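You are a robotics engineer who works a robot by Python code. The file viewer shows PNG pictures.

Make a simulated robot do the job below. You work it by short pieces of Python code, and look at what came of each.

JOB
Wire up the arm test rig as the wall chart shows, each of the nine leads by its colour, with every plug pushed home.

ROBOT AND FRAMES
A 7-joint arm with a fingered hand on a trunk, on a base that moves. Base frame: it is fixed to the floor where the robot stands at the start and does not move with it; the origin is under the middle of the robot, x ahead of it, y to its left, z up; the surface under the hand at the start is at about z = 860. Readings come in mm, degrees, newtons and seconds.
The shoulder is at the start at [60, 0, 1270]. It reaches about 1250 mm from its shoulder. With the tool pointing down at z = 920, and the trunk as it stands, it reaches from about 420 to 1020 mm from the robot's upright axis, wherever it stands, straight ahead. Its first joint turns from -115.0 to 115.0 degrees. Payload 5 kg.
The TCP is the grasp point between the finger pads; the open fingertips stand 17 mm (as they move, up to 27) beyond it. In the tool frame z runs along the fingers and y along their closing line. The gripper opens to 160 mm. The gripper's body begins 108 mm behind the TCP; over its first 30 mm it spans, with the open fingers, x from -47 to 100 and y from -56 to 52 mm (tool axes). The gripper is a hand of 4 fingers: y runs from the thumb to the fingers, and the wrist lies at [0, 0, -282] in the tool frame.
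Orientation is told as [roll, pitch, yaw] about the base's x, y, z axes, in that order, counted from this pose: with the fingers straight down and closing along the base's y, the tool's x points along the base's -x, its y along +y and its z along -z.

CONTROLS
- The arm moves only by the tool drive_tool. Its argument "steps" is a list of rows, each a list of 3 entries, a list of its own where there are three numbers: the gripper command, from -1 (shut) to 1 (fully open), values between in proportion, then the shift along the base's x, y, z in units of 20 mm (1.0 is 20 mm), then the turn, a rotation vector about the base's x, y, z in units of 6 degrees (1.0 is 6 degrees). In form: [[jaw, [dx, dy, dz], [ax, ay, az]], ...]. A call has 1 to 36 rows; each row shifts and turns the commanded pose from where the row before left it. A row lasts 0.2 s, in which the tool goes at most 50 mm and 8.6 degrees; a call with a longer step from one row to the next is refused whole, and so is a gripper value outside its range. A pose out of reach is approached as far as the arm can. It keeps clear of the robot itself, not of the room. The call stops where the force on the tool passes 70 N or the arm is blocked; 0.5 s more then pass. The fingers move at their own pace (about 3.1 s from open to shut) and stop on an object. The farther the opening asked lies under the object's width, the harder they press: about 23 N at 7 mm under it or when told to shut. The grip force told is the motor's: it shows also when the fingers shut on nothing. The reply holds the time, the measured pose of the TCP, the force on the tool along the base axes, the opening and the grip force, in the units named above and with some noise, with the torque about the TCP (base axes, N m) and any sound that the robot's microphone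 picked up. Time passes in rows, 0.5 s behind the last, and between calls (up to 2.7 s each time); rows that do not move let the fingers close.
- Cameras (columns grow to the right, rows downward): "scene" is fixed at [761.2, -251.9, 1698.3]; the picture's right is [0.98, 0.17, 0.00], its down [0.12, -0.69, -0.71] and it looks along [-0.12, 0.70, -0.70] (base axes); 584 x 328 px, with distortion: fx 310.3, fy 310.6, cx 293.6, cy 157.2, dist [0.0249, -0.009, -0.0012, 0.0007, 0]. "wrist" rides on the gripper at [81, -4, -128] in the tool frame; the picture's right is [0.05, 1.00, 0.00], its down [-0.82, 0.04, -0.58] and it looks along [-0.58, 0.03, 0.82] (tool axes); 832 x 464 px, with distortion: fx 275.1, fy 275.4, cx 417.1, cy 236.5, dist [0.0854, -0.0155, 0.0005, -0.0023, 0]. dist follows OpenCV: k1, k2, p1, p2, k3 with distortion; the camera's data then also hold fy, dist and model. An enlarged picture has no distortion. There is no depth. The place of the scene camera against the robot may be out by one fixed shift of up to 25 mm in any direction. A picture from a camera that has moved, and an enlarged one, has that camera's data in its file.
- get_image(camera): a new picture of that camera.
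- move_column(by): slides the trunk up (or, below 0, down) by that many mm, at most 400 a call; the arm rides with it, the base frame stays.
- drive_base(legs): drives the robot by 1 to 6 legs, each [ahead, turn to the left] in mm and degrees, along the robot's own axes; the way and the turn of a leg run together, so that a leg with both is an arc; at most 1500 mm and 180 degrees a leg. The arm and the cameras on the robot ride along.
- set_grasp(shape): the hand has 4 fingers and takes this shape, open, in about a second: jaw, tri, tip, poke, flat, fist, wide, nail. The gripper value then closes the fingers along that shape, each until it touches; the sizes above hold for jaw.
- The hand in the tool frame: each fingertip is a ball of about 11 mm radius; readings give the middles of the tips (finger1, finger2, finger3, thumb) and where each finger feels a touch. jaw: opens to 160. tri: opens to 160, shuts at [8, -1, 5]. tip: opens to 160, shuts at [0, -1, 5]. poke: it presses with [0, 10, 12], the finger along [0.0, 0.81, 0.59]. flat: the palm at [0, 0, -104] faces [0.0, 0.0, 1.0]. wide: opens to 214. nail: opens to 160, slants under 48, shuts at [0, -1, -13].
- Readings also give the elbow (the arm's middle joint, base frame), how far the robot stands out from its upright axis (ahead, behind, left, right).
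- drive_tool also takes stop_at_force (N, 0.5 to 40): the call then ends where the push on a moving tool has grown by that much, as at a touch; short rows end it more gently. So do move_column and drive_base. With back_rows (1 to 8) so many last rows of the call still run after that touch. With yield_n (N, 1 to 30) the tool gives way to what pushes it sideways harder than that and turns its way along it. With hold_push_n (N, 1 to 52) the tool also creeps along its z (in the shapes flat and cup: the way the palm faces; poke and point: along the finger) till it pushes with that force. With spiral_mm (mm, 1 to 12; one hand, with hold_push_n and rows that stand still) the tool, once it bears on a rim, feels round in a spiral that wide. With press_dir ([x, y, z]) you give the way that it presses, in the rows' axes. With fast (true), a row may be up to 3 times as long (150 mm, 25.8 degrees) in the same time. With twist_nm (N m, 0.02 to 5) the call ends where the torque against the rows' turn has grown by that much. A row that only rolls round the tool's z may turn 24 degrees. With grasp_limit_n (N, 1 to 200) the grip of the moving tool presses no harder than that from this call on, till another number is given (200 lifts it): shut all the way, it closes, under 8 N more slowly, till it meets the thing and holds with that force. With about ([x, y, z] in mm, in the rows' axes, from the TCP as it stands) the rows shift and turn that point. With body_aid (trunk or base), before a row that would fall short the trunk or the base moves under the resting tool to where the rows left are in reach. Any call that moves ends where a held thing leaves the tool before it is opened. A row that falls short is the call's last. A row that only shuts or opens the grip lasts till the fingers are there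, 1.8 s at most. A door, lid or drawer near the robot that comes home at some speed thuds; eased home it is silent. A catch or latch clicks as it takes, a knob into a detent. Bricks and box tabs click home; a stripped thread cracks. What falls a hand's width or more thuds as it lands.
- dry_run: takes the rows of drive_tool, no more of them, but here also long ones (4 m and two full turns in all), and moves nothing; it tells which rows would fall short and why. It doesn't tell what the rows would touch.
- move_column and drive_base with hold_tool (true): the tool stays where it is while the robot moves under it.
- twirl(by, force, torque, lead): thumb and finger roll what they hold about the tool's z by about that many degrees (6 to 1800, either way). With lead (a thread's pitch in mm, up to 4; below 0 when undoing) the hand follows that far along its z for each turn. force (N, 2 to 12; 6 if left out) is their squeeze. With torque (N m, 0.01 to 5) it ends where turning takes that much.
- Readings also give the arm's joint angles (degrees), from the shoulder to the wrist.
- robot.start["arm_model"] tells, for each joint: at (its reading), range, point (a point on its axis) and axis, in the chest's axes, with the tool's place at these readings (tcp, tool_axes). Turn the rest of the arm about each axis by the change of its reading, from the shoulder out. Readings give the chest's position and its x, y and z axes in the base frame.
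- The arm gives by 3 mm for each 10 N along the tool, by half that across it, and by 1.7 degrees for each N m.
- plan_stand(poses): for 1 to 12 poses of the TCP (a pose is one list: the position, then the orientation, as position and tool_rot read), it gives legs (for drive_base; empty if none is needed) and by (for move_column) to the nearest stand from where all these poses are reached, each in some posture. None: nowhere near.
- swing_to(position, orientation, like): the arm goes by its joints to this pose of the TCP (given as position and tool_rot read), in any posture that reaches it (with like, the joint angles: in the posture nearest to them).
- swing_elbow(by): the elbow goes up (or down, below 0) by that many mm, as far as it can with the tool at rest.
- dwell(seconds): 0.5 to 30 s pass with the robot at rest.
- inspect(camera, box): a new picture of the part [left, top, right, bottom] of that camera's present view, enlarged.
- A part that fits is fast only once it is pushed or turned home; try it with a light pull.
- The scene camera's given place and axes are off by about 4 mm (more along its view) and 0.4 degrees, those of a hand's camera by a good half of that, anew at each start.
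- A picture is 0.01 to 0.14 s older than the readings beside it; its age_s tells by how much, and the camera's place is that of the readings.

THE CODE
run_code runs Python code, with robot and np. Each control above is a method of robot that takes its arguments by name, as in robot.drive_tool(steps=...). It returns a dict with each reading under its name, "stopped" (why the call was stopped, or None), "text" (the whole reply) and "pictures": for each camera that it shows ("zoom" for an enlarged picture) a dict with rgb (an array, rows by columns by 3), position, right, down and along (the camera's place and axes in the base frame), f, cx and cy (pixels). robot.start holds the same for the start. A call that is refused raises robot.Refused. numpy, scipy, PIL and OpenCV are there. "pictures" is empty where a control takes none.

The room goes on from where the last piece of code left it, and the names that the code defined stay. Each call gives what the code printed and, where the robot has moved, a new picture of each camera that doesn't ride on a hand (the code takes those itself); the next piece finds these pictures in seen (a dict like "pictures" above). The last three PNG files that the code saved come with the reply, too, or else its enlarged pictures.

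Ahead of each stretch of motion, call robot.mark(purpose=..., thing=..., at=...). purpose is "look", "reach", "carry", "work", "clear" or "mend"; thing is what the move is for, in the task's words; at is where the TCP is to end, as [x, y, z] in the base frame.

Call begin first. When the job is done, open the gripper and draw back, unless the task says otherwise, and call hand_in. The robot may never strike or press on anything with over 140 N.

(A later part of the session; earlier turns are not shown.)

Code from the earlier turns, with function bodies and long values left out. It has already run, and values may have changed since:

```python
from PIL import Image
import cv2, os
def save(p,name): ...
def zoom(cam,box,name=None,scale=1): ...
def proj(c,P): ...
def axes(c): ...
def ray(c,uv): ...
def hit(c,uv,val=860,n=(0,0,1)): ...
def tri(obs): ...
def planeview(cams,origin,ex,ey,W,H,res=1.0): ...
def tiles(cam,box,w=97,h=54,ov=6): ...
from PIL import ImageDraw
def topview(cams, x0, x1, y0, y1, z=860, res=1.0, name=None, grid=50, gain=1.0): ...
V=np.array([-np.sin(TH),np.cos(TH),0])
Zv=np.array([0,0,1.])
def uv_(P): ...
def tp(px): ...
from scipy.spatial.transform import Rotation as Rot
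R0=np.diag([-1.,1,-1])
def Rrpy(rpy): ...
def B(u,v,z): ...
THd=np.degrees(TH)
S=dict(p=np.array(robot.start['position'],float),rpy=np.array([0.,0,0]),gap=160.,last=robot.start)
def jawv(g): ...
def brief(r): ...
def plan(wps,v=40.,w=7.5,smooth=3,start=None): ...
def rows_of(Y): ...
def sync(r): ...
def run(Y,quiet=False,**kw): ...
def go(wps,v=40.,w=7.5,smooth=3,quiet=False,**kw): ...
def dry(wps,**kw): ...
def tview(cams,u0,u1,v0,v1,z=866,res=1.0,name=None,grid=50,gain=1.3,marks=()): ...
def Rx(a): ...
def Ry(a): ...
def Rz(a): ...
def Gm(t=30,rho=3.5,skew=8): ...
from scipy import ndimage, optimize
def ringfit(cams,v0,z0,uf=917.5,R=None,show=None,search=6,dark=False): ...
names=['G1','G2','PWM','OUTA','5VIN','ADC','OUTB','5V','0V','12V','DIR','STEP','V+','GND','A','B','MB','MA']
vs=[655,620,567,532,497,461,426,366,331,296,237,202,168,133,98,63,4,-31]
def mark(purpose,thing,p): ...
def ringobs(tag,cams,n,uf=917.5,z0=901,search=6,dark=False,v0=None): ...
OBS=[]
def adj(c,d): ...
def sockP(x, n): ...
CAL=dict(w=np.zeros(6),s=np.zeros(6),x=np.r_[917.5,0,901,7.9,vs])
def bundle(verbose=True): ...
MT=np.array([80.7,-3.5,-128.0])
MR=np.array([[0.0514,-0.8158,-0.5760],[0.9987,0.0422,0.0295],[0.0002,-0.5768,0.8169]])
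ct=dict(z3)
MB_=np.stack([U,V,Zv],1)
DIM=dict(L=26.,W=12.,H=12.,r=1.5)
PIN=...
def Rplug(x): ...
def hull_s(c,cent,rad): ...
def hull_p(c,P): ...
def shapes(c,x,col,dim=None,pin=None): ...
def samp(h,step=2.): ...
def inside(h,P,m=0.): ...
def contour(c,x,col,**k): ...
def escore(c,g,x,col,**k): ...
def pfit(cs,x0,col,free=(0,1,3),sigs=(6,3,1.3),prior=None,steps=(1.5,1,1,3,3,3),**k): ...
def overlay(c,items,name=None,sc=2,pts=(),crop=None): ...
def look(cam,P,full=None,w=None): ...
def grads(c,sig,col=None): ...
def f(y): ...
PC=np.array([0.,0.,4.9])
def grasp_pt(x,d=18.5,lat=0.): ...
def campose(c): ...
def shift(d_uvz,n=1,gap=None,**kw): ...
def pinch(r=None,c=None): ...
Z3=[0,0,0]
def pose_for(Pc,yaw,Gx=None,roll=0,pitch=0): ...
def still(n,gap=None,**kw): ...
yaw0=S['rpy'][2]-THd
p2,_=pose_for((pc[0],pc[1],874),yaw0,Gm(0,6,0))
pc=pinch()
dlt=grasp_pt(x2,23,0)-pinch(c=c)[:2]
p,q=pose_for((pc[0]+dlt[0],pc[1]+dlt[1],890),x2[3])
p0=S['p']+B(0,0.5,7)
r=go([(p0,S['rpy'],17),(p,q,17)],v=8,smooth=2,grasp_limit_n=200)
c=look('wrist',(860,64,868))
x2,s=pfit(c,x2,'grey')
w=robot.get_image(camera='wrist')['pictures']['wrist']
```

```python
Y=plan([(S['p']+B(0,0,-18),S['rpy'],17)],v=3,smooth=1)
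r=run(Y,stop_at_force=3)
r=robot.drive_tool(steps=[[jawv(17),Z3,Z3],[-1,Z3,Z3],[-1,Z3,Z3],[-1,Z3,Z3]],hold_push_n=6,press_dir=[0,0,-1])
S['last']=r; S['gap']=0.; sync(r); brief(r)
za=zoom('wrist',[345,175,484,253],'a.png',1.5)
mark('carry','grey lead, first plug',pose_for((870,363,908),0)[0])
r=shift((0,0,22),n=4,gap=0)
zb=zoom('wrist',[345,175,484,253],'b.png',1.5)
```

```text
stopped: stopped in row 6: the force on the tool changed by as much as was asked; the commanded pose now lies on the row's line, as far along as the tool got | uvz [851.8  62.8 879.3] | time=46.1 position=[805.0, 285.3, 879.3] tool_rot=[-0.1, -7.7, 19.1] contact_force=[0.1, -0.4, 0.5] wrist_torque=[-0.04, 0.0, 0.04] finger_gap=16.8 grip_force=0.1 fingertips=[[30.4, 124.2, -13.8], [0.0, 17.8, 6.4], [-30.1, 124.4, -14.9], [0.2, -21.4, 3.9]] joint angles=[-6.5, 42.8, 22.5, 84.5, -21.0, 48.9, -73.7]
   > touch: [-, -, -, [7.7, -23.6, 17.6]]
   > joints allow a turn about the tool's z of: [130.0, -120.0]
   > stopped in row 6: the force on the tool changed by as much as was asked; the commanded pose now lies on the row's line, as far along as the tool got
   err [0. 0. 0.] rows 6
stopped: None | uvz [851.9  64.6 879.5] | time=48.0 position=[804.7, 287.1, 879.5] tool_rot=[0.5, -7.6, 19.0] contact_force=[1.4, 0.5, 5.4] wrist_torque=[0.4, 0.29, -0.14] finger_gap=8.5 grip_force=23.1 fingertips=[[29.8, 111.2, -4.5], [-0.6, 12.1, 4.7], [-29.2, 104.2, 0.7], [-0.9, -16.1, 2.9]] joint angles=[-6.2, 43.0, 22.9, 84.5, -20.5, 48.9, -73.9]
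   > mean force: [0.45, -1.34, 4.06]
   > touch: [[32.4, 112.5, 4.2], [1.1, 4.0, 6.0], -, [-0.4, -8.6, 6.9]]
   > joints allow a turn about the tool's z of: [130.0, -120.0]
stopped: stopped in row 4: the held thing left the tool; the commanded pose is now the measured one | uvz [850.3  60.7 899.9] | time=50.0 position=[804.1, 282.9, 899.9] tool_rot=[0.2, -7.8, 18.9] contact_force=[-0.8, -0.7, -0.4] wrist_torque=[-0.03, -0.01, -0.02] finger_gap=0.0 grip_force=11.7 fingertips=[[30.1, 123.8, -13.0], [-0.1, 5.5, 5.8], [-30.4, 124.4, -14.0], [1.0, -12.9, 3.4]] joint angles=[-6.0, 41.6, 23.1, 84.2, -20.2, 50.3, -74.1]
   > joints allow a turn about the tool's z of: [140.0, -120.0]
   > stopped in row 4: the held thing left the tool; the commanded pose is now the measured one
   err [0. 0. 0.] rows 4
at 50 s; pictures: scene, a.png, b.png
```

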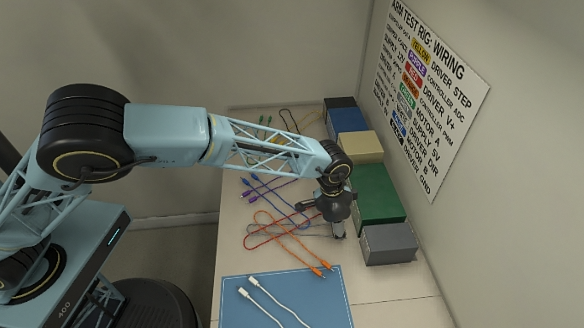

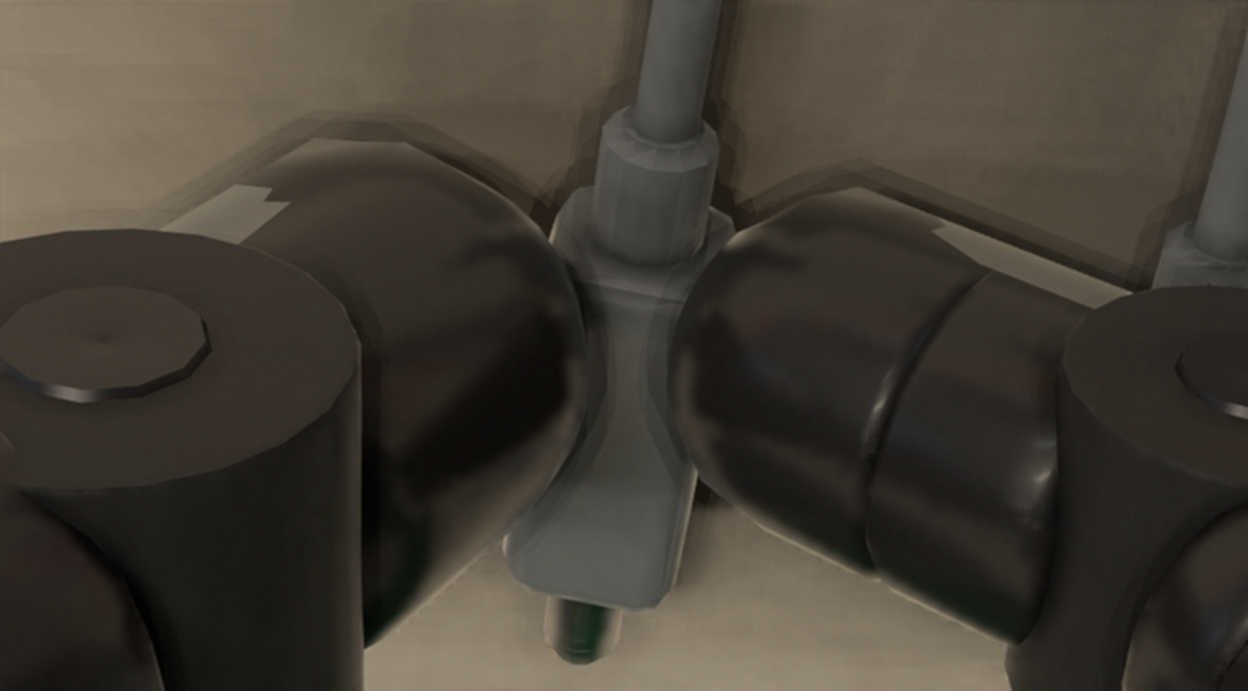

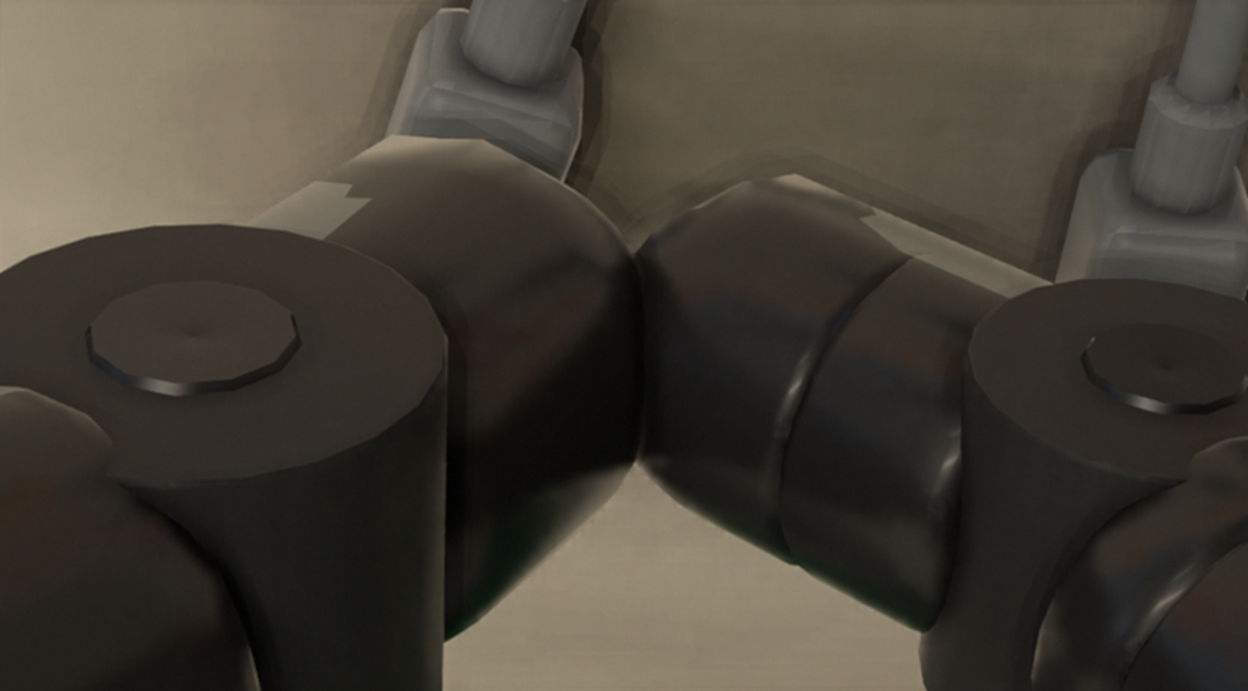

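```python
mark('mend','grey lead, first plug',S['p']+B(0,0,-20))
G=Gm(0,0,3)
pc=pinch()
p,q=pose_for((pc[0]+3,pc[1]-1,892),-6)
r=go([(p,q,18)],v=8,smooth=2,grasp_limit_n=8)
c=look('wrist',(860,62,868))
x2,s=pfit(c,np.r_[874,56,866.3,-8,0,0],'grey',sigs=(14,8,4,1.3)); print(x2.round(2),s,'pinch cam',pinch(c=c).round(2),'read',pinch().round(2),'want',grasp_pt(x2,21,0).round(2))
overlay(c,[(x2,'grey')],'a.png',1.5)
w=robot.get_image(camera='wrist')['pictures']['wrist']; save(w,'w.png')
```

```text
stopped: None | uvz [854.3  62.2 896.6] | time=51.1 position=[807.6, 285.4, 896.6] tool_rot=[-0.2, 0.2, 12.5] contact_force=[0.1, 0.5, -0.4] wrist_torque=[0.01, 0.05, -0.02] finger_gap=16.3 grip_force=0.2 fingertips=[[29.7, 125.3, -15.4], [-0.5, 18.6, 5.7], [-30.4, 124.4, -14.0], [-0.3, -20.1, 4.3]] joint angles=[-8.0, 46.0, 21.8, 75.5, -17.8, 62.0, -70.4]
   > joints allow a turn about the tool's z of: [140.0, -120.0]
   err [-0.3  2.4 -0.3] rows 3
[870.94  50.52 866.3   -5.46   0.     0.  ] 0.20157449357396165 pinch cam [854.57  61.6  892.  ] read [854.27  62.16 891.7 ] want [850.04  52.52]
at 51 s; pictures: scene, a.png, w.png
```

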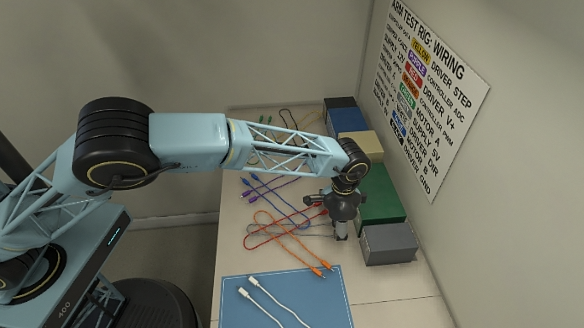

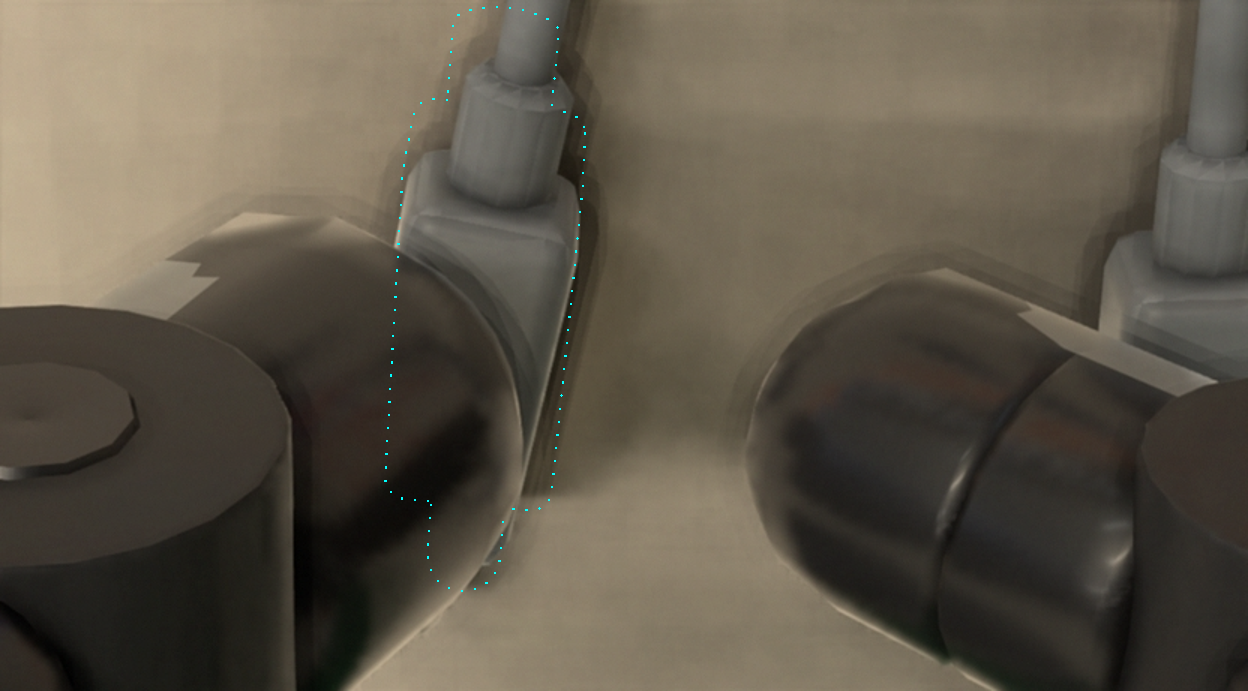

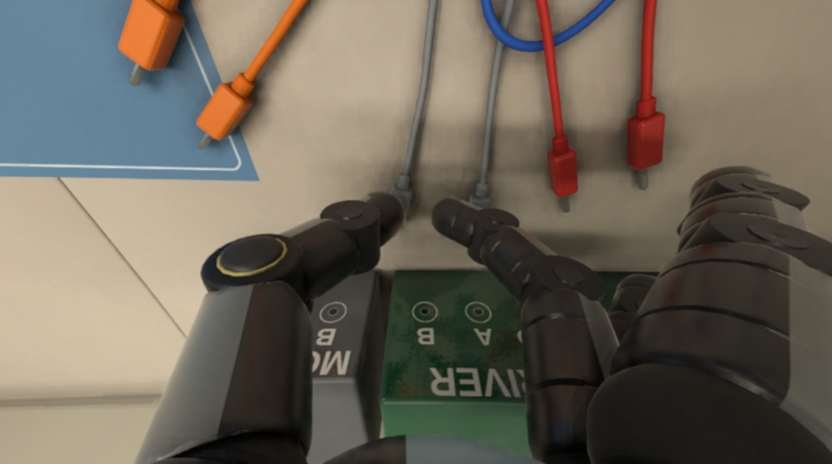

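```python
x2,s=pfit(c,np.r_[875,47.5,866.3,-12,0,0],'grey',sigs=(4,2,1.3)); print(x2.round(2),s)
overlay(c,[(x2,'grey')],'b.png',1.0)
def cmdpinch(): return uv_(S['p']+Rrpy(S['rpy'])@PC)
def aim(x,c,d=21,lat=0.): return cmdpinch()[:2]+grasp_pt(x,d,lat)-pinch(c=c)[:2]
g=aim(x2,c); p,q=pose_for((g[0],g[1],889.5),x2[3])
r=go([(p,q,17)],v=8,smooth=2)
c=look('wrist',(860,50,868))
x2,s=pfit(c,x2,'grey'); print(x2.round(2),s,'pinch cam',pinch(c=c).round(2),'read',pinch().round(2),'want',grasp_pt(x2,21,0).round(2))
overlay(c,[(x2,'grey')],'a.png',1.5)
```

```text
[874.8   47.26 866.3  -12.54   0.     0.  ] 0.30478108478696414
stopped: None | uvz [854.1  50.8 894.3] | time=52.2 position=[810.4, 274.4, 894.3] tool_rot=[-0.2, -0.1, 5.9] contact_force=[0.2, -0.2, -0.3] wrist_torque=[-0.03, -0.03, 0.03] finger_gap=17.9 grip_force=0.1 fingertips=[[29.7, 125.3, -15.4], [-0.5, 18.6, 5.7], [-30.5, 124.1, -15.6], [0.6, -20.5, 3.6]] joint angles=[-8.2, 45.7, 20.2, 75.9, -16.6, 61.2, -65.1]
   > joints allow a turn about the tool's z of: [140.0, -130.0]
   err [ 0.2  0.9 -0.1] rows 3
[874.81  47.29 866.3  -12.41   0.     0.  ] 0.39423813792690016 pinch cam [854.58  51.36 889.11] read [854.09  50.81 889.4 ] want [854.3  51.8]
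at 52 s; pictures: scene, b.png, a.png
```

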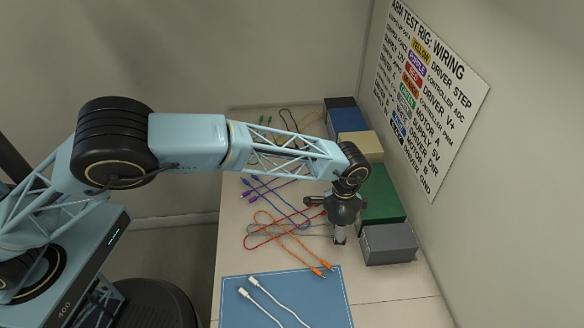

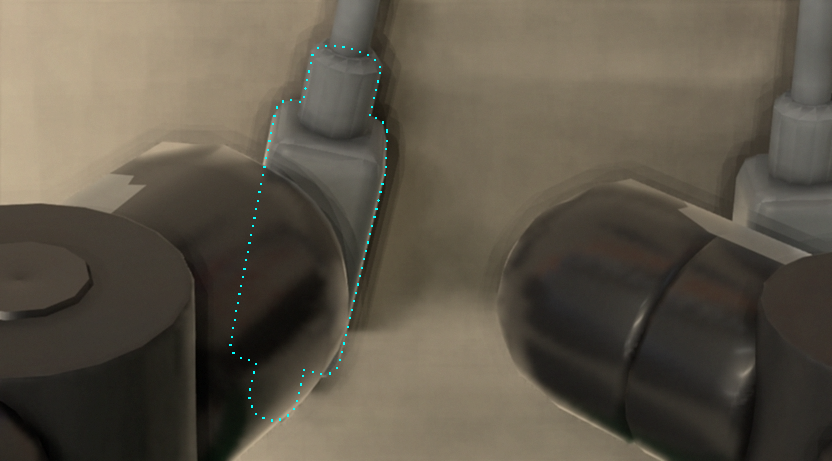

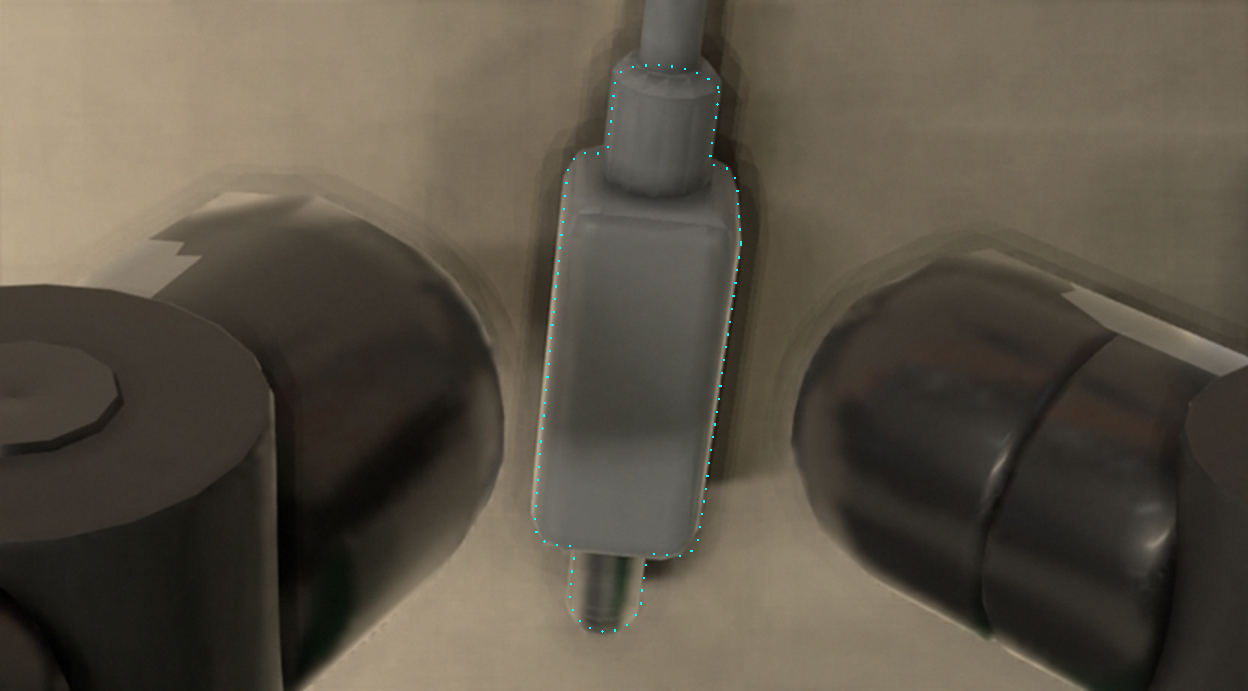

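```python
def dv(u,v,z): return [float(a) for a in B(u,v,z)/20]
def touchdown(corr=(0,0),depth=19,f=2.5):
    Y=plan([(S['p']+B(corr[0],corr[1],-5),S['rpy'],S['gap']),(S['p']+B(corr[0],corr[1],-depth),S['rpy'],S['gap'])],v=4,smooth=1)
    return run(Y,stop_at_force=f)
def closelift(press=1.8,lift=(3,7,10),lim=8):
    rows=[[jawv(S['gap']),dv(0,0,-press),Z3],[jawv(S['gap']),Z3,Z3],[-1,Z3,Z3],[-1,Z3,Z3]]+[[-1,dv(0,0,h),Z3] for h in lift]
    r=robot.drive_tool(steps=rows,grasp_limit_n=lim); S['last']=r; S['gap']=0.; sync(r); brief(r); return r
g=grasp_pt(x2,21,0)-pinch(c=c)[:2]
r=touchdown(g)
c0=look('wrist',(860,50,868)); x0,s=pfit(c0,x2,'grey'); print(x0.round(2),s,'pinch cam',pinch(c=c0).round(2),'want',grasp_pt(x0,21,0).round(2))
r=closelift()
zb=zoom('wrist',[345,175,484,253],'b.png',1.5)
```

```text
stopped: stopped in row 5: the force on the tool changed by as much as was asked; the commanded pose now lies on the row's line, as far along as the tool got | uvz [852.9  51.1 879.2] | time=53.8 position=[809.2, 274.4, 879.2] tool_rot=[-0.2, 0.0, 6.0] contact_force=[-0.3, -0.2, 1.1] wrist_torque=[-0.06, 0.02, 0.01] finger_gap=18.7 grip_force=0.1 fingertips=[[29.7, 125.3, -15.4], [-0.5, 18.6, 5.7], [-30.5, 124.1, -15.6], [0.6, -20.5, 3.6]] joint angles=[-8.3, 46.4, 20.0, 76.6, -16.9, 59.9, -64.9]
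   > touch: [-, -, -, [0.2, -24.0, 18.4]]
   > joints allow a turn about the tool's z of: [140.0, -130.0]
   > stopped in row 5: the force on the tool changed by as much as was asked; the commanded pose now lies on the row's line, as far along as the tool got
   err [0. 0. 0.] rows 5
[873.71  46.89 866.3  -12.63   0.     0.  ] 0.4505151191250852 pinch cam [853.07  51.74 873.16] want [853.22  51.49]
stopped: None | uvz [852.3  52.6 897.6] | time=56.5 position=[808.2, 275.6, 897.6] tool_rot=[-0.2, -0.1, 6.0] contact_force=[-0.5, -0.2, 0.2] wrist_torque=[-0.02, -0.03, 0.01] finger_gap=8.9 grip_force=8.3 fingertips=[[30.5, 95.3, 3.4], [-0.4, 14.1, 5.1], [-30.7, 95.5, 3.8], [0.7, -15.9, 3.7]] joint angles=[-8.2, 45.3, 20.3, 76.1, -16.5, 61.5, -65.1]
   > touch: [-, [0.5, 6.3, 5.9], -, [-0.4, -6.0, 7.4]]
   > joints allow a turn about the tool's z of: [140.0, -130.0]
at 56 s; pictures: scene, b.png
```

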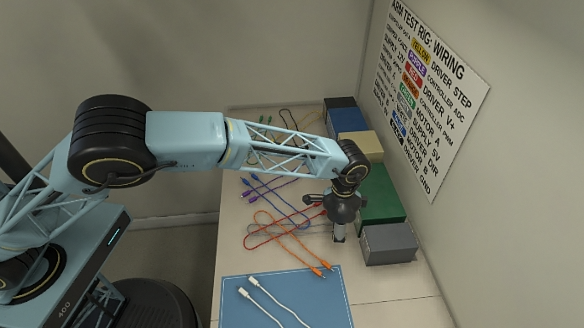

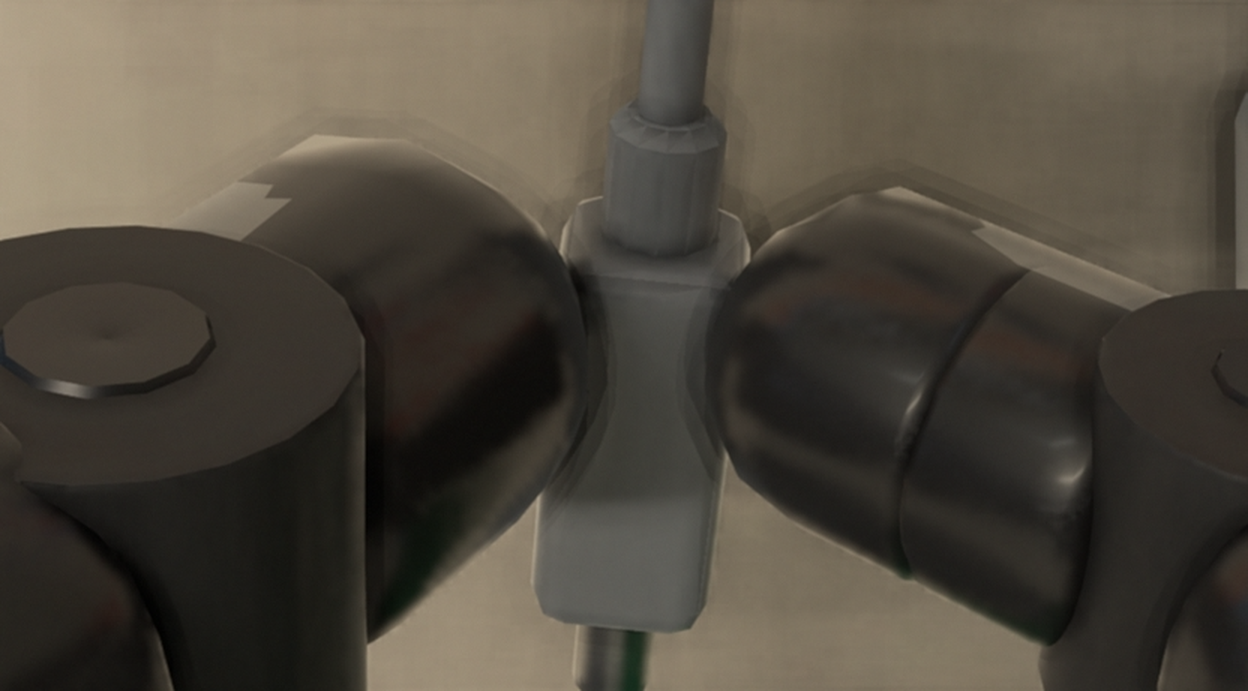

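```python
wf=robot.get_image(camera='wrist')['pictures']['wrist']; save(wf,'w.png')
def rawlook(P,full,w=None): return look('wrist',P,full,w)['raw']
def sock(n): return sockP(CAL['x'],n)
def addring(tag,n,full,search=5):
    P=sock(n); c=look('wrist',P,full)
    f=ringfit([c],P[1],P[2],uf=P[0],search=search,dark=n in('5V','0V','12V'))
    Q=f['P']; a=np.linspace(0,2*np.pi,8,endpoint=False)
    f['ring']=proj(c,np.array([B(Q[0],Q[1]+f['R']*np.cos(t),Q[2]+f['R']*np.sin(t)) for t in a]))[0]
    f['cc']=c; f['c']=c['raw']; f['tag']=tag; f['n']=n
    print(tag,n,Q.round(2),'R',round(f['R'],3),'score',round(f['score'],1)); return f
fs=[addring('w4',n,wf) for n in ('A','B','MB')]
OBS+= [f for f in fs if f['score']>30]
bundle()
cf=adj(look('wrist',sock('B')+[0,12,-25],wf,w=200),CAL['nz']['w4'])
P=sock('B'); im=planeview([cf],B(P[0],P[1]+45,P[2]+15),-V,-Zv,70,70,0.1)
I=Image.fromarray(np.clip(im*1.6,0,255).astype(np.uint8)); D=ImageDraw.Draw(I)
for k in range(36,48): D.line([0,(15+k)*10,30,(15+k)*10],fill=(255,0,0)); D.text((32,(15+k)*10-5),str(k),fill=(255,0,0))
I.save('a.png')
g=im.astype(float).mean(2)[:,100:400].mean(1); print([(k/10-15,round(g[k])) for k in range(540,600,2)])
```

```text
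w4 A [914.2   99.03 906.2 ] R 7.528 score 57.3
w4 B [914.45  65.88 906.21] R 7.545 score 85.2
w4 MB [914.88   9.   906.24] R 7.526 score 91.2
mount [-1.87 -1.47  4.91  0.08  0.12 -0.25] sd [2.34 1.84 1.55 0.13 0.12 0.11]
scene [-0.  0.  0. -0. -0.  0.]
face [915.01  -7.58 900.7    7.71] [1.74 3.09 1.93 0.03]
{'G1': 655.0, 'G2': 620.0, 'PWM': 567.0, 'OUTA': 523.1, '5VIN': 488.8, 'ADC': 454.5, 'OUTB': 420.2, '5V': 366.0, '0V': 331.0, '12V': 293.5, 'DIR': 235.3, 'STEP': 202.0, 'V+': 168.0, 'GND': 133.0, 'A': 98.8, 'B': 64.9, 'MB': 6.7, 'MA': -27.2}
rms 0.22 nz rms [0.22 0.19 0.39 0.04 0.07 0.05]
[(39.0, 40), (39.2, 39), (39.4, 38), (39.6, 38), (39.8, 43), (40.0, 52), (40.2, 56), (40.4, 52), (40.6, 44), (40.8, 41), (41.0, 41), (41.2, 43), (41.4, 46), (41.6, 52), (41.8, 60), (42.0, 66), (42.2, 71), (42.4, 72), (42.6, 73), (42.8, 73), (43.0, 73), (43.2, 73), (43.4, 73), (43.6, 72), (43.8, 72), (44.0, 72), (44.2, 72), (44.4, 72), (44.6, 72), (44.8, 72)]
at 56 s; pictures: w.png, a.png
```

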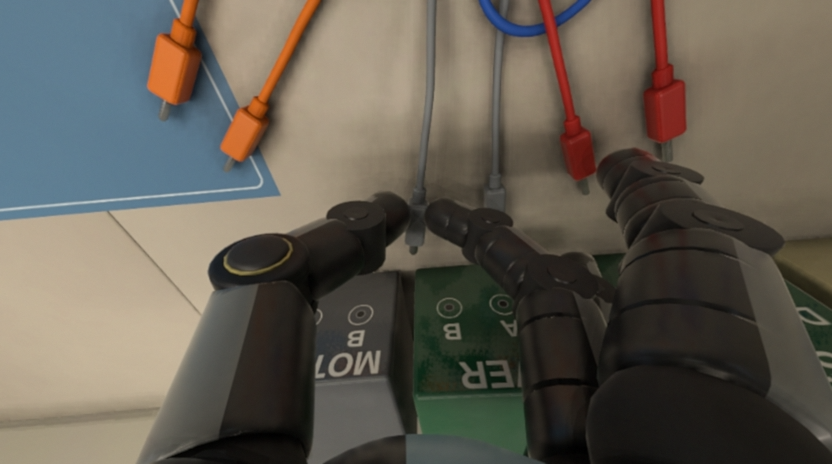

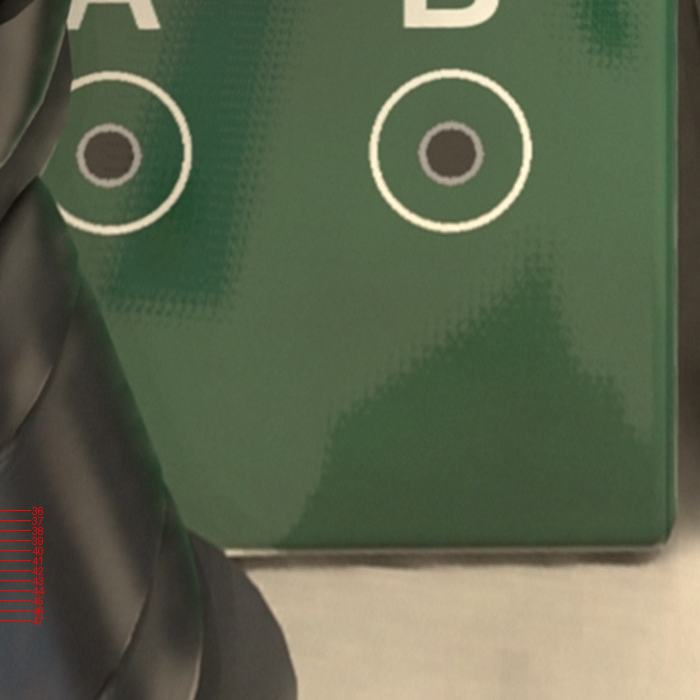

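```python
GROUPS=[['G1','G2'],['PWM','OUTA','5VIN','ADC','OUTB'],['5V','0V','12V'],['DIR','STEP','V+','GND','A','B'],['MB','MA']]
def bundle(verbose=True):
    tags=sorted(set(o['tag'] for o in OBS if not o['tag'].startswith('s')))
    a=np.linspace(0,2*np.pi,8,endpoint=False)
    def res(p):
        dw,ds,x=p[:6],p[6:12],p[12:34]; nz=p[34:].reshape(-1,6)
        out=[dw[:3]/np.array([2.5,2.5,4]),dw[3:]/0.3,ds[:3]/15,ds[3:]/0.5,(nz[:,:3]/0.7).ravel(),(nz[:,3:]/0.12).ravel(),(x[4:]-np.array(vs))/30,[(x[2]-900.2)/0.3]]
        for g in GROUPS: out.append((np.diff([x[4+names.index(n)] for n in g])+34)/0.05)
        for o in OBS:
            sc_=o['tag'].startswith('s')
            c=adj(o['c'],ds if sc_ else dw+nz[tags.index(o['tag'])])
            P=sockP(x,o['n']); e=np.array([x[1]/1000,1,0])
            pts=P+x[3]*(np.cos(a)[:,None]*e+np.sin(a)[:,None]*Zv)
            out.append(((proj(c,pts@MB_.T)[0]-o['ring'])/(2.0 if sc_ else 1.2)).ravel())
        q=proj(adj(ct,dw),np.array([0,0.1,5.5]))[0]; out.append([(q[0]-405)/3,(q[1]-310)/8])
        return np.concatenate(out)
    p0=np.r_[CAL['w'],CAL['s'],CAL['x'],np.concatenate([CAL['nz'].get(t,np.zeros(6)) for t in tags])]
    o=optimize.least_squares(res,p0,loss='soft_l1',f_scale=2)
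    p=o.x; CAL.update(w=p[:6],s=p[6:12],x=p[12:34],nz=dict(zip(tags,p[34:].reshape(-1,6))))
    sd=np.sqrt(np.diag(np.linalg.pinv(o.jac.T@o.jac)))
    if verbose:
        print('mount',p[:6].round(2),'sd',sd[:6].round(2)); print('scene',p[6:12].round(2)); print('face',p[12:16].round(2),sd[12:16].round(2)); print(dict(zip(names,p[16:34].round(1).tolist())))
        print('rms',np.sqrt(np.mean(o.fun**2)).round(2),'nz rms',np.sqrt((p[34:].reshape(-1,6)**2).mean(0)).round(2))
bundle()
Uu,_,Vt=np.linalg.svd(MR); MR=Uu@Vt
RH=Rz(THd)@R0     # hand frame: bench axes, tool upright, TCP at the origin
def handcam(raw):
    c=dict(raw); c['position']=RH@MT; c['right'],c['down'],c['along']=(RH@MR).T
    return adj(c,CAL['w'])
h0=handcam(c0['raw'])
x,s=pfit(h0,[21,0,-13.0,-3,0,0],'grey'); print('on bench',x.round(2),s)
g=grads(h0,1.3)
def f(y): return -escore(h0,g,[y[0],y[1],-13.0,y[2],0,0],'grey',dim=dict(L=y[3],W=y[4],H=y[4],r=y[5]),pin=(y[6],y[7]))
y0=np.r_[x[[0,1,3]],26.6,12,1.5,10.3,2.75]
for it in range(3):
    o=optimize.minimize(f,y0,method='Nelder-Mead',options=dict(maxfev=900,initial_simplex=y0+np.vstack([np.zeros(8),np.eye(8)*.25]))); y0=o.x; print(y0.round(2),o.fun)
DIM.update(L=y0[3],W=y0[4],H=y0[4],r=y0[5]); PIN['grey']=(y0[6],y0[7])
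overlay(h0,[([y0[0],y0[1],-13.0,y0[2],0,0],'grey')],'a.png',1.8)
```

```text
mount [-0.79 -1.5   6.07  0.1   0.11 -0.34] sd [0.53 0.93 1.14 0.15 0.13 0.11]
scene [ 0.  0. -0.  0.  0. -0.]
face [914.62 -10.54 900.23   7.69] [1.43 2.75 0.3  0.02]
{'G1': 654.5, 'G2': 620.5, 'PWM': 556.0, 'OUTA': 522.0, '5VIN': 488.0, 'ADC': 454.0, 'OUTB': 420.0, '5V': 361.6, '0V': 327.6, '12V': 293.6, 'DIR': 236.0, 'STEP': 202.0, 'V+': 168.0, 'GND': 134.0, 'A': 100.0, 'B': 66.0, 'MB': 7.9, 'MA': -26.1}
rms 0.21 nz rms [0.33 0.28 0.59 0.04 0.05 0.03]
on bench [ 19.7   -1.78 -13.    -3.13   0.     0.  ] 0.4689826732904984
[20.1  -1.79 -3.21 26.78 11.89  1.99  9.83  2.79] -0.5097251339011979
[20.34 -1.8  -3.18 27.27 11.93  2.27  9.63  2.79] -0.5200430634768225
[20.39 -1.78 -3.15 27.34 11.99  2.47  9.55  2.79] -0.5240802945996432
at 56 s; pictures: a.png
```

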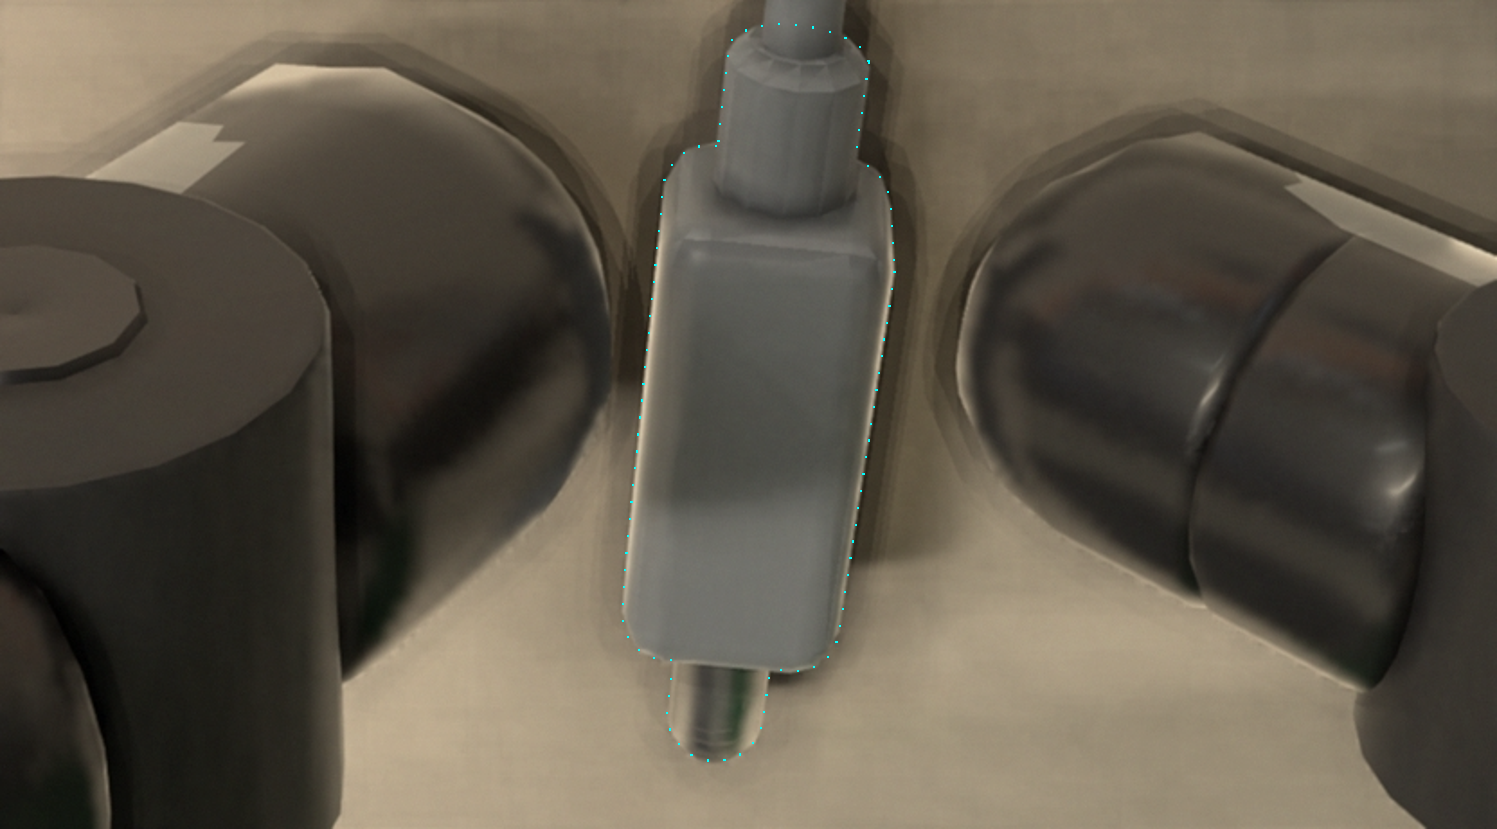

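```python
HBOX=[345,182,484,260]
def contour(c,x,col,**k):
    b,p,t=shapes(c,x,col,**k); st=max(1.,np.sqrt(cv2.contourArea(b.astype(np.float32)))/40)
    Pb,Nb=samp(b,st);Pp,Np=samp(p,st);Pt,Nt=samp(t,st)
    kb=~inside(p,Pb)&~inside(t,Pb); kp=~inside(b,Pp,1); kt=~inside(b,Pt,1)
    P,N=np.vstack([Pb[kb],Pp[kp],Pt[kt]]),np.vstack([Nb[kb],Np[kp],Nt[kt]])
    if 'mask' in c:
        k=np.ones(len(P),bool)
        for q,rr in c['mask']: k&=np.linalg.norm(P-q,axis=1)>rr
        if k.sum()>10: P,N=P[k],N[k]
    return P,N
def inhand(col,x0=None,name=None,sigs=(6,3,1.3)):
    """pose of the held plug in the hand frame: front-face centre, yaw, pitch, roll"""
    raw=zoom('wrist',HBOX); h=handcam(raw)
    h['mask']=[]
    for P,rr in (((0,13.7,6.0),12.3),((0,-16,4.0),14.8)):
        q,Z=proj(h,RH@np.array(P)); h['mask'].append((q,rr*h['f']/Z))
    y=np.array([20.5,0,-2,0]) if x0 is None else np.array(x0,float)   # d, lateral at the pinch, yaw, pitch
    def full(y):
        R=Rz(y[2])@Ry(-y[3]); return np.r_[np.array([0,y[1],-7.])+R@np.array([y[0],0,-6.]),y[2],y[3],0]
    best=None
    for p0 in ((0,) if x0 is not None else (-8,0,8)):
        yy=y.copy(); yy[3]+=p0
        for sg in sigs:
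            g=grads(h,sg)
            o=optimize.minimize(lambda t:-escore(h,g,full(t),col),yy,method='Nelder-Mead',options=dict(xatol=.02,fatol=1e-4,initial_simplex=yy+np.vstack([np.zeros(4),np.diag([1.5,1,3,5])*sg/6]))); yy=o.x
        if best is None or o.fun<best[0]: best=(o.fun,yy)
    y=best[1]; x=full(y)
    print('in hand: d %.1f lat %.2f yaw %.1f pitch %.1f score %.2f'%(*y,-best[0]))
    if name: overlay(h,[(x,col)],name,1.3)
    return dict(y=y,x=x,col=col,raw=raw,tip=x[:3]+Rplug(x)@np.array([PIN[col][0],0,0]))
H=inhand('grey',name='a.png')
FYAW=0.6
def handpose(tipP,H,yaw,tilt=0.,roll=0.,flip=False):
    """TCP pose that puts the held pin's tip at the bench point tipP"""
    Rb=Rz(FYAW+yaw)@Rx(roll)@Ry(-tilt)@(Rz(180) if flip else np.eye(3))
    R=Rz(THd)@Rb@R0
    rpy=Rot.from_matrix(R@R0.T).as_euler('xyz',degrees=True); rpy[2]+=360*np.round((S['rpy'][2]-rpy[2])/360)
    return B(*(np.asarray(tipP)-Rb@H['tip'])),rpy
P=sock('5V'); print(P)
p,q=handpose(P+[-14,0,0],H,10.5,3)
mark('carry','grey lead, first plug to SUPPLY 5V',p)
pc=uv_(S['p'])
wp=[(B(pc[0]-10,pc[1]+15,940),S['rpy'],0,25),(B(822,200,950),(S['rpy']+q)/2,0,35),(B(832,335,935),q,0,30),(p+B(-14,0,2),q,0,20),(p,q,0,10)]
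dry(wp)
r=go(wp,grasp_limit_n=13)
H=inhand('grey',H['y'],name='b.png')
wf=robot.get_image(camera='wrist')['pictures']['wrist']; save(wf,'w.png')
```

```text
in hand: d 20.5 lat 0.07 yaw -2.1 pitch -0.3 score 0.36
[913.97526216 361.60498126 900.23253118]
dry: every row is in reach
fingertips at the last pose, as now bent (base frame): [[678.0, 645.0, 906.0], [740.0, 586.0, 906.0], [731.0, 672.0, 909.0], [754.0, 559.0, 907.0]]
stopped: None | uvz [870.3 356.1 910.7] | time=60.2 position=[745.5, 573.1, 910.7] tool_rot=[0.2, -3.1, 26.1] contact_force=[-1.3, -1.6, 0.0] wrist_torque=[0.01, -0.02, 0.02] finger_gap=8.8 grip_force=13.1 fingertips=[[29.8, 95.0, 4.6], [-0.4, 13.1, 5.3], [-30.4, 93.9, 4.7], [0.7, -15.9, 3.7]] joint angles=[-27.3, 56.7, 29.2, 55.0, -26.3, 70.8, -63.9]
   > touch: [-, [0.8, 5.2, 6.1], -, [-0.4, -6.3, 7.2]]
   > joints allow a turn about the tool's z of: [0.0, -120.0]
   err [ 0.7 -0.5 -1.1] rows 16
in hand: d 20.4 lat 0.28 yaw -0.3 pitch -0.2 score 0.37
at 60 s; pictures: scene, a.png, b.png, w.png
```

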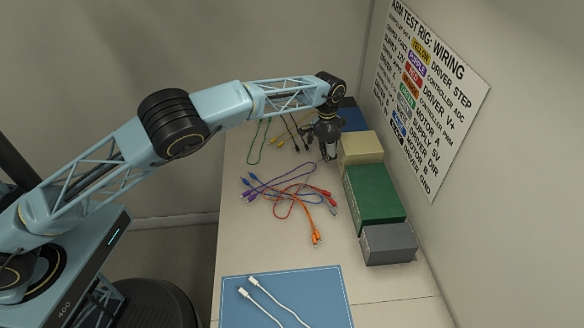

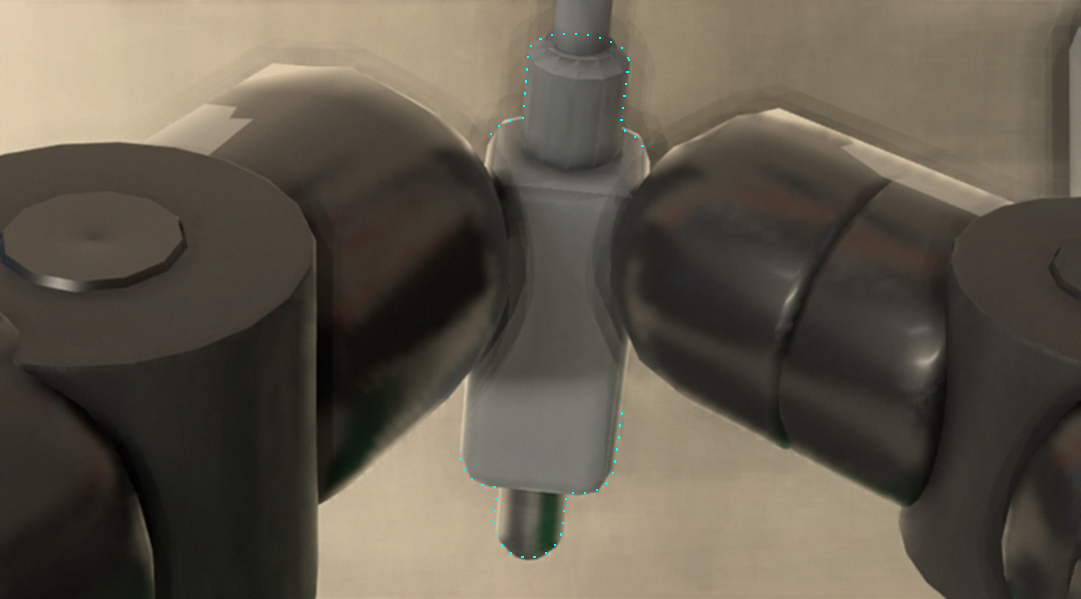

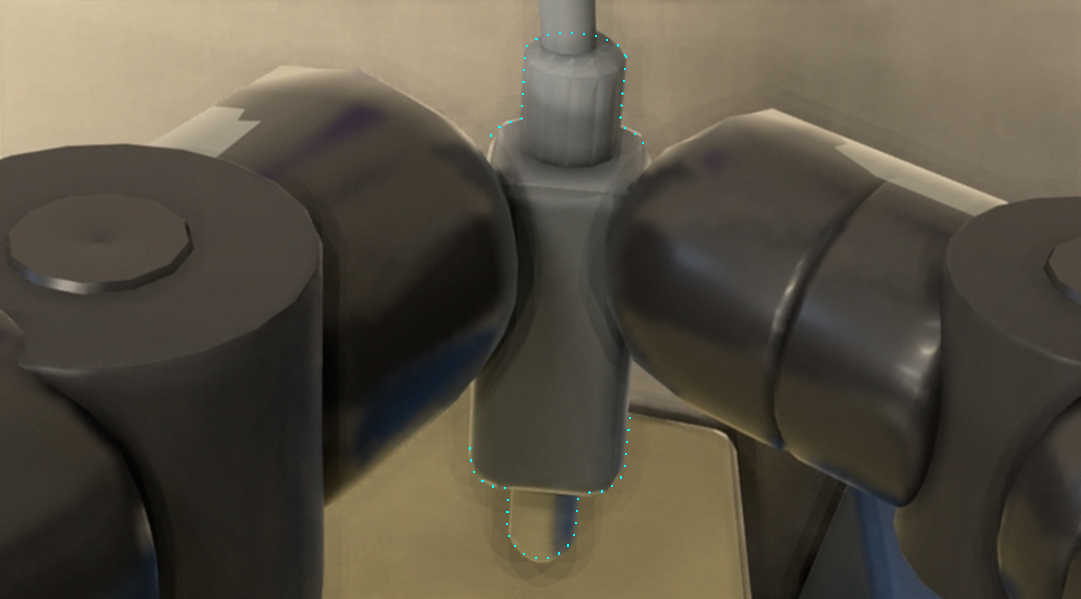

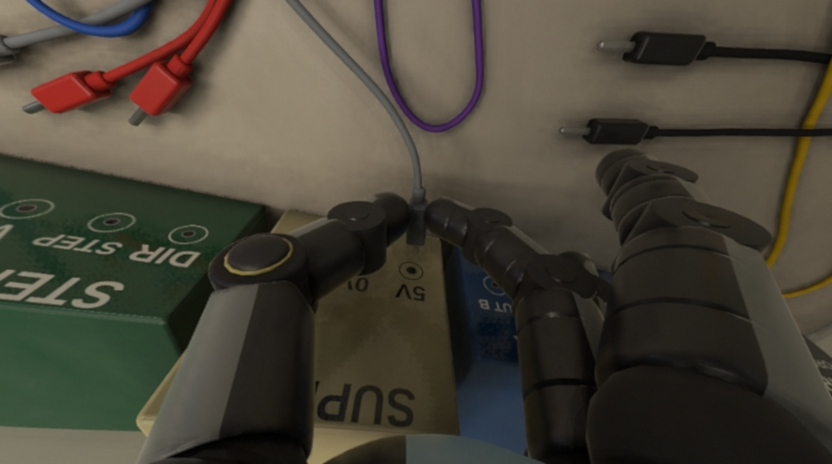

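```python
def measure(n,H,name=None,wf=None,flip=False,search=5):
    """offset from the held pin's tip to socket n, in bench axes, from one wrist view"""
    wf=wf or robot.get_image(camera='wrist')['pictures']['wrist']
    f=addring('m%d'%len(OBS),n,wf,search); c=f['cc']
    Rt=CAL['x'][3]; o=uv_(c['position']); Q=f['P']
    Qr=o+(Q-o)*Rt/f['R']                     # by ring size
    P=sock(n)
    Qz=o+(Q-o)*(P[2]-o[2])/(Q[2]-o[2])       # by known height
    pt,Rw=campose(c['raw']); Rb=MB_.T@Rw@R0.T
    tip=uv_(pt)+Rb@H['tip']; ax=Rb@Rplug(H['x'])[:,0]
    print('tip',tip.round(2),'| by ring',(Qr-tip).round(2),'by height',(Qz-tip).round(2),'by plane',(Q-tip).round(2),'| axis yaw %.1f pitch %.1f'%(np.degrees(np.arctan2(ax[1],ax[0]))-FYAW,np.degrees(np.arcsin(ax[2]))),'| tcp cam',uv_(pt).round(1),'read',uv_(S['last']['position']).round(1),'cmd',uv_(S['p']).round(1))
    if name: f['im'].resize((600,600)).save(name)
    return dict(f=f,ring=Qr-tip,height=Qz-tip,plane=Q-tip,tip=tip,ax=ax)
M=measure('5V',H,'a.png',wf)
f2=addring(M['f']['tag'],'OUTB',wf)
T=tiles('scene',[215,120,370,300])
CAL['s']=np.zeros(6)
tview(T,500,930,-120,480,866,0.45,'b.png')
```

```text
m25 5V [913.98 361.8  900.56] R 7.775 score 46.0
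tip [900.34 360.8  899.2 ] | by ring [12.28  0.71  2.75] by height [13.96  1.08  1.04] by plane [13.64  1.01  1.37] | axis yaw 10.0 pitch 2.9 | tcp cam [870.3 354.8 910.7] read [870.3 356.1 910.7] cmd [869.7 356.7 911.8]
m25 OUTB [913.36 420.3  900.58] R 7.703 score 48.7
at 60 s; pictures: a.png, b.png
```

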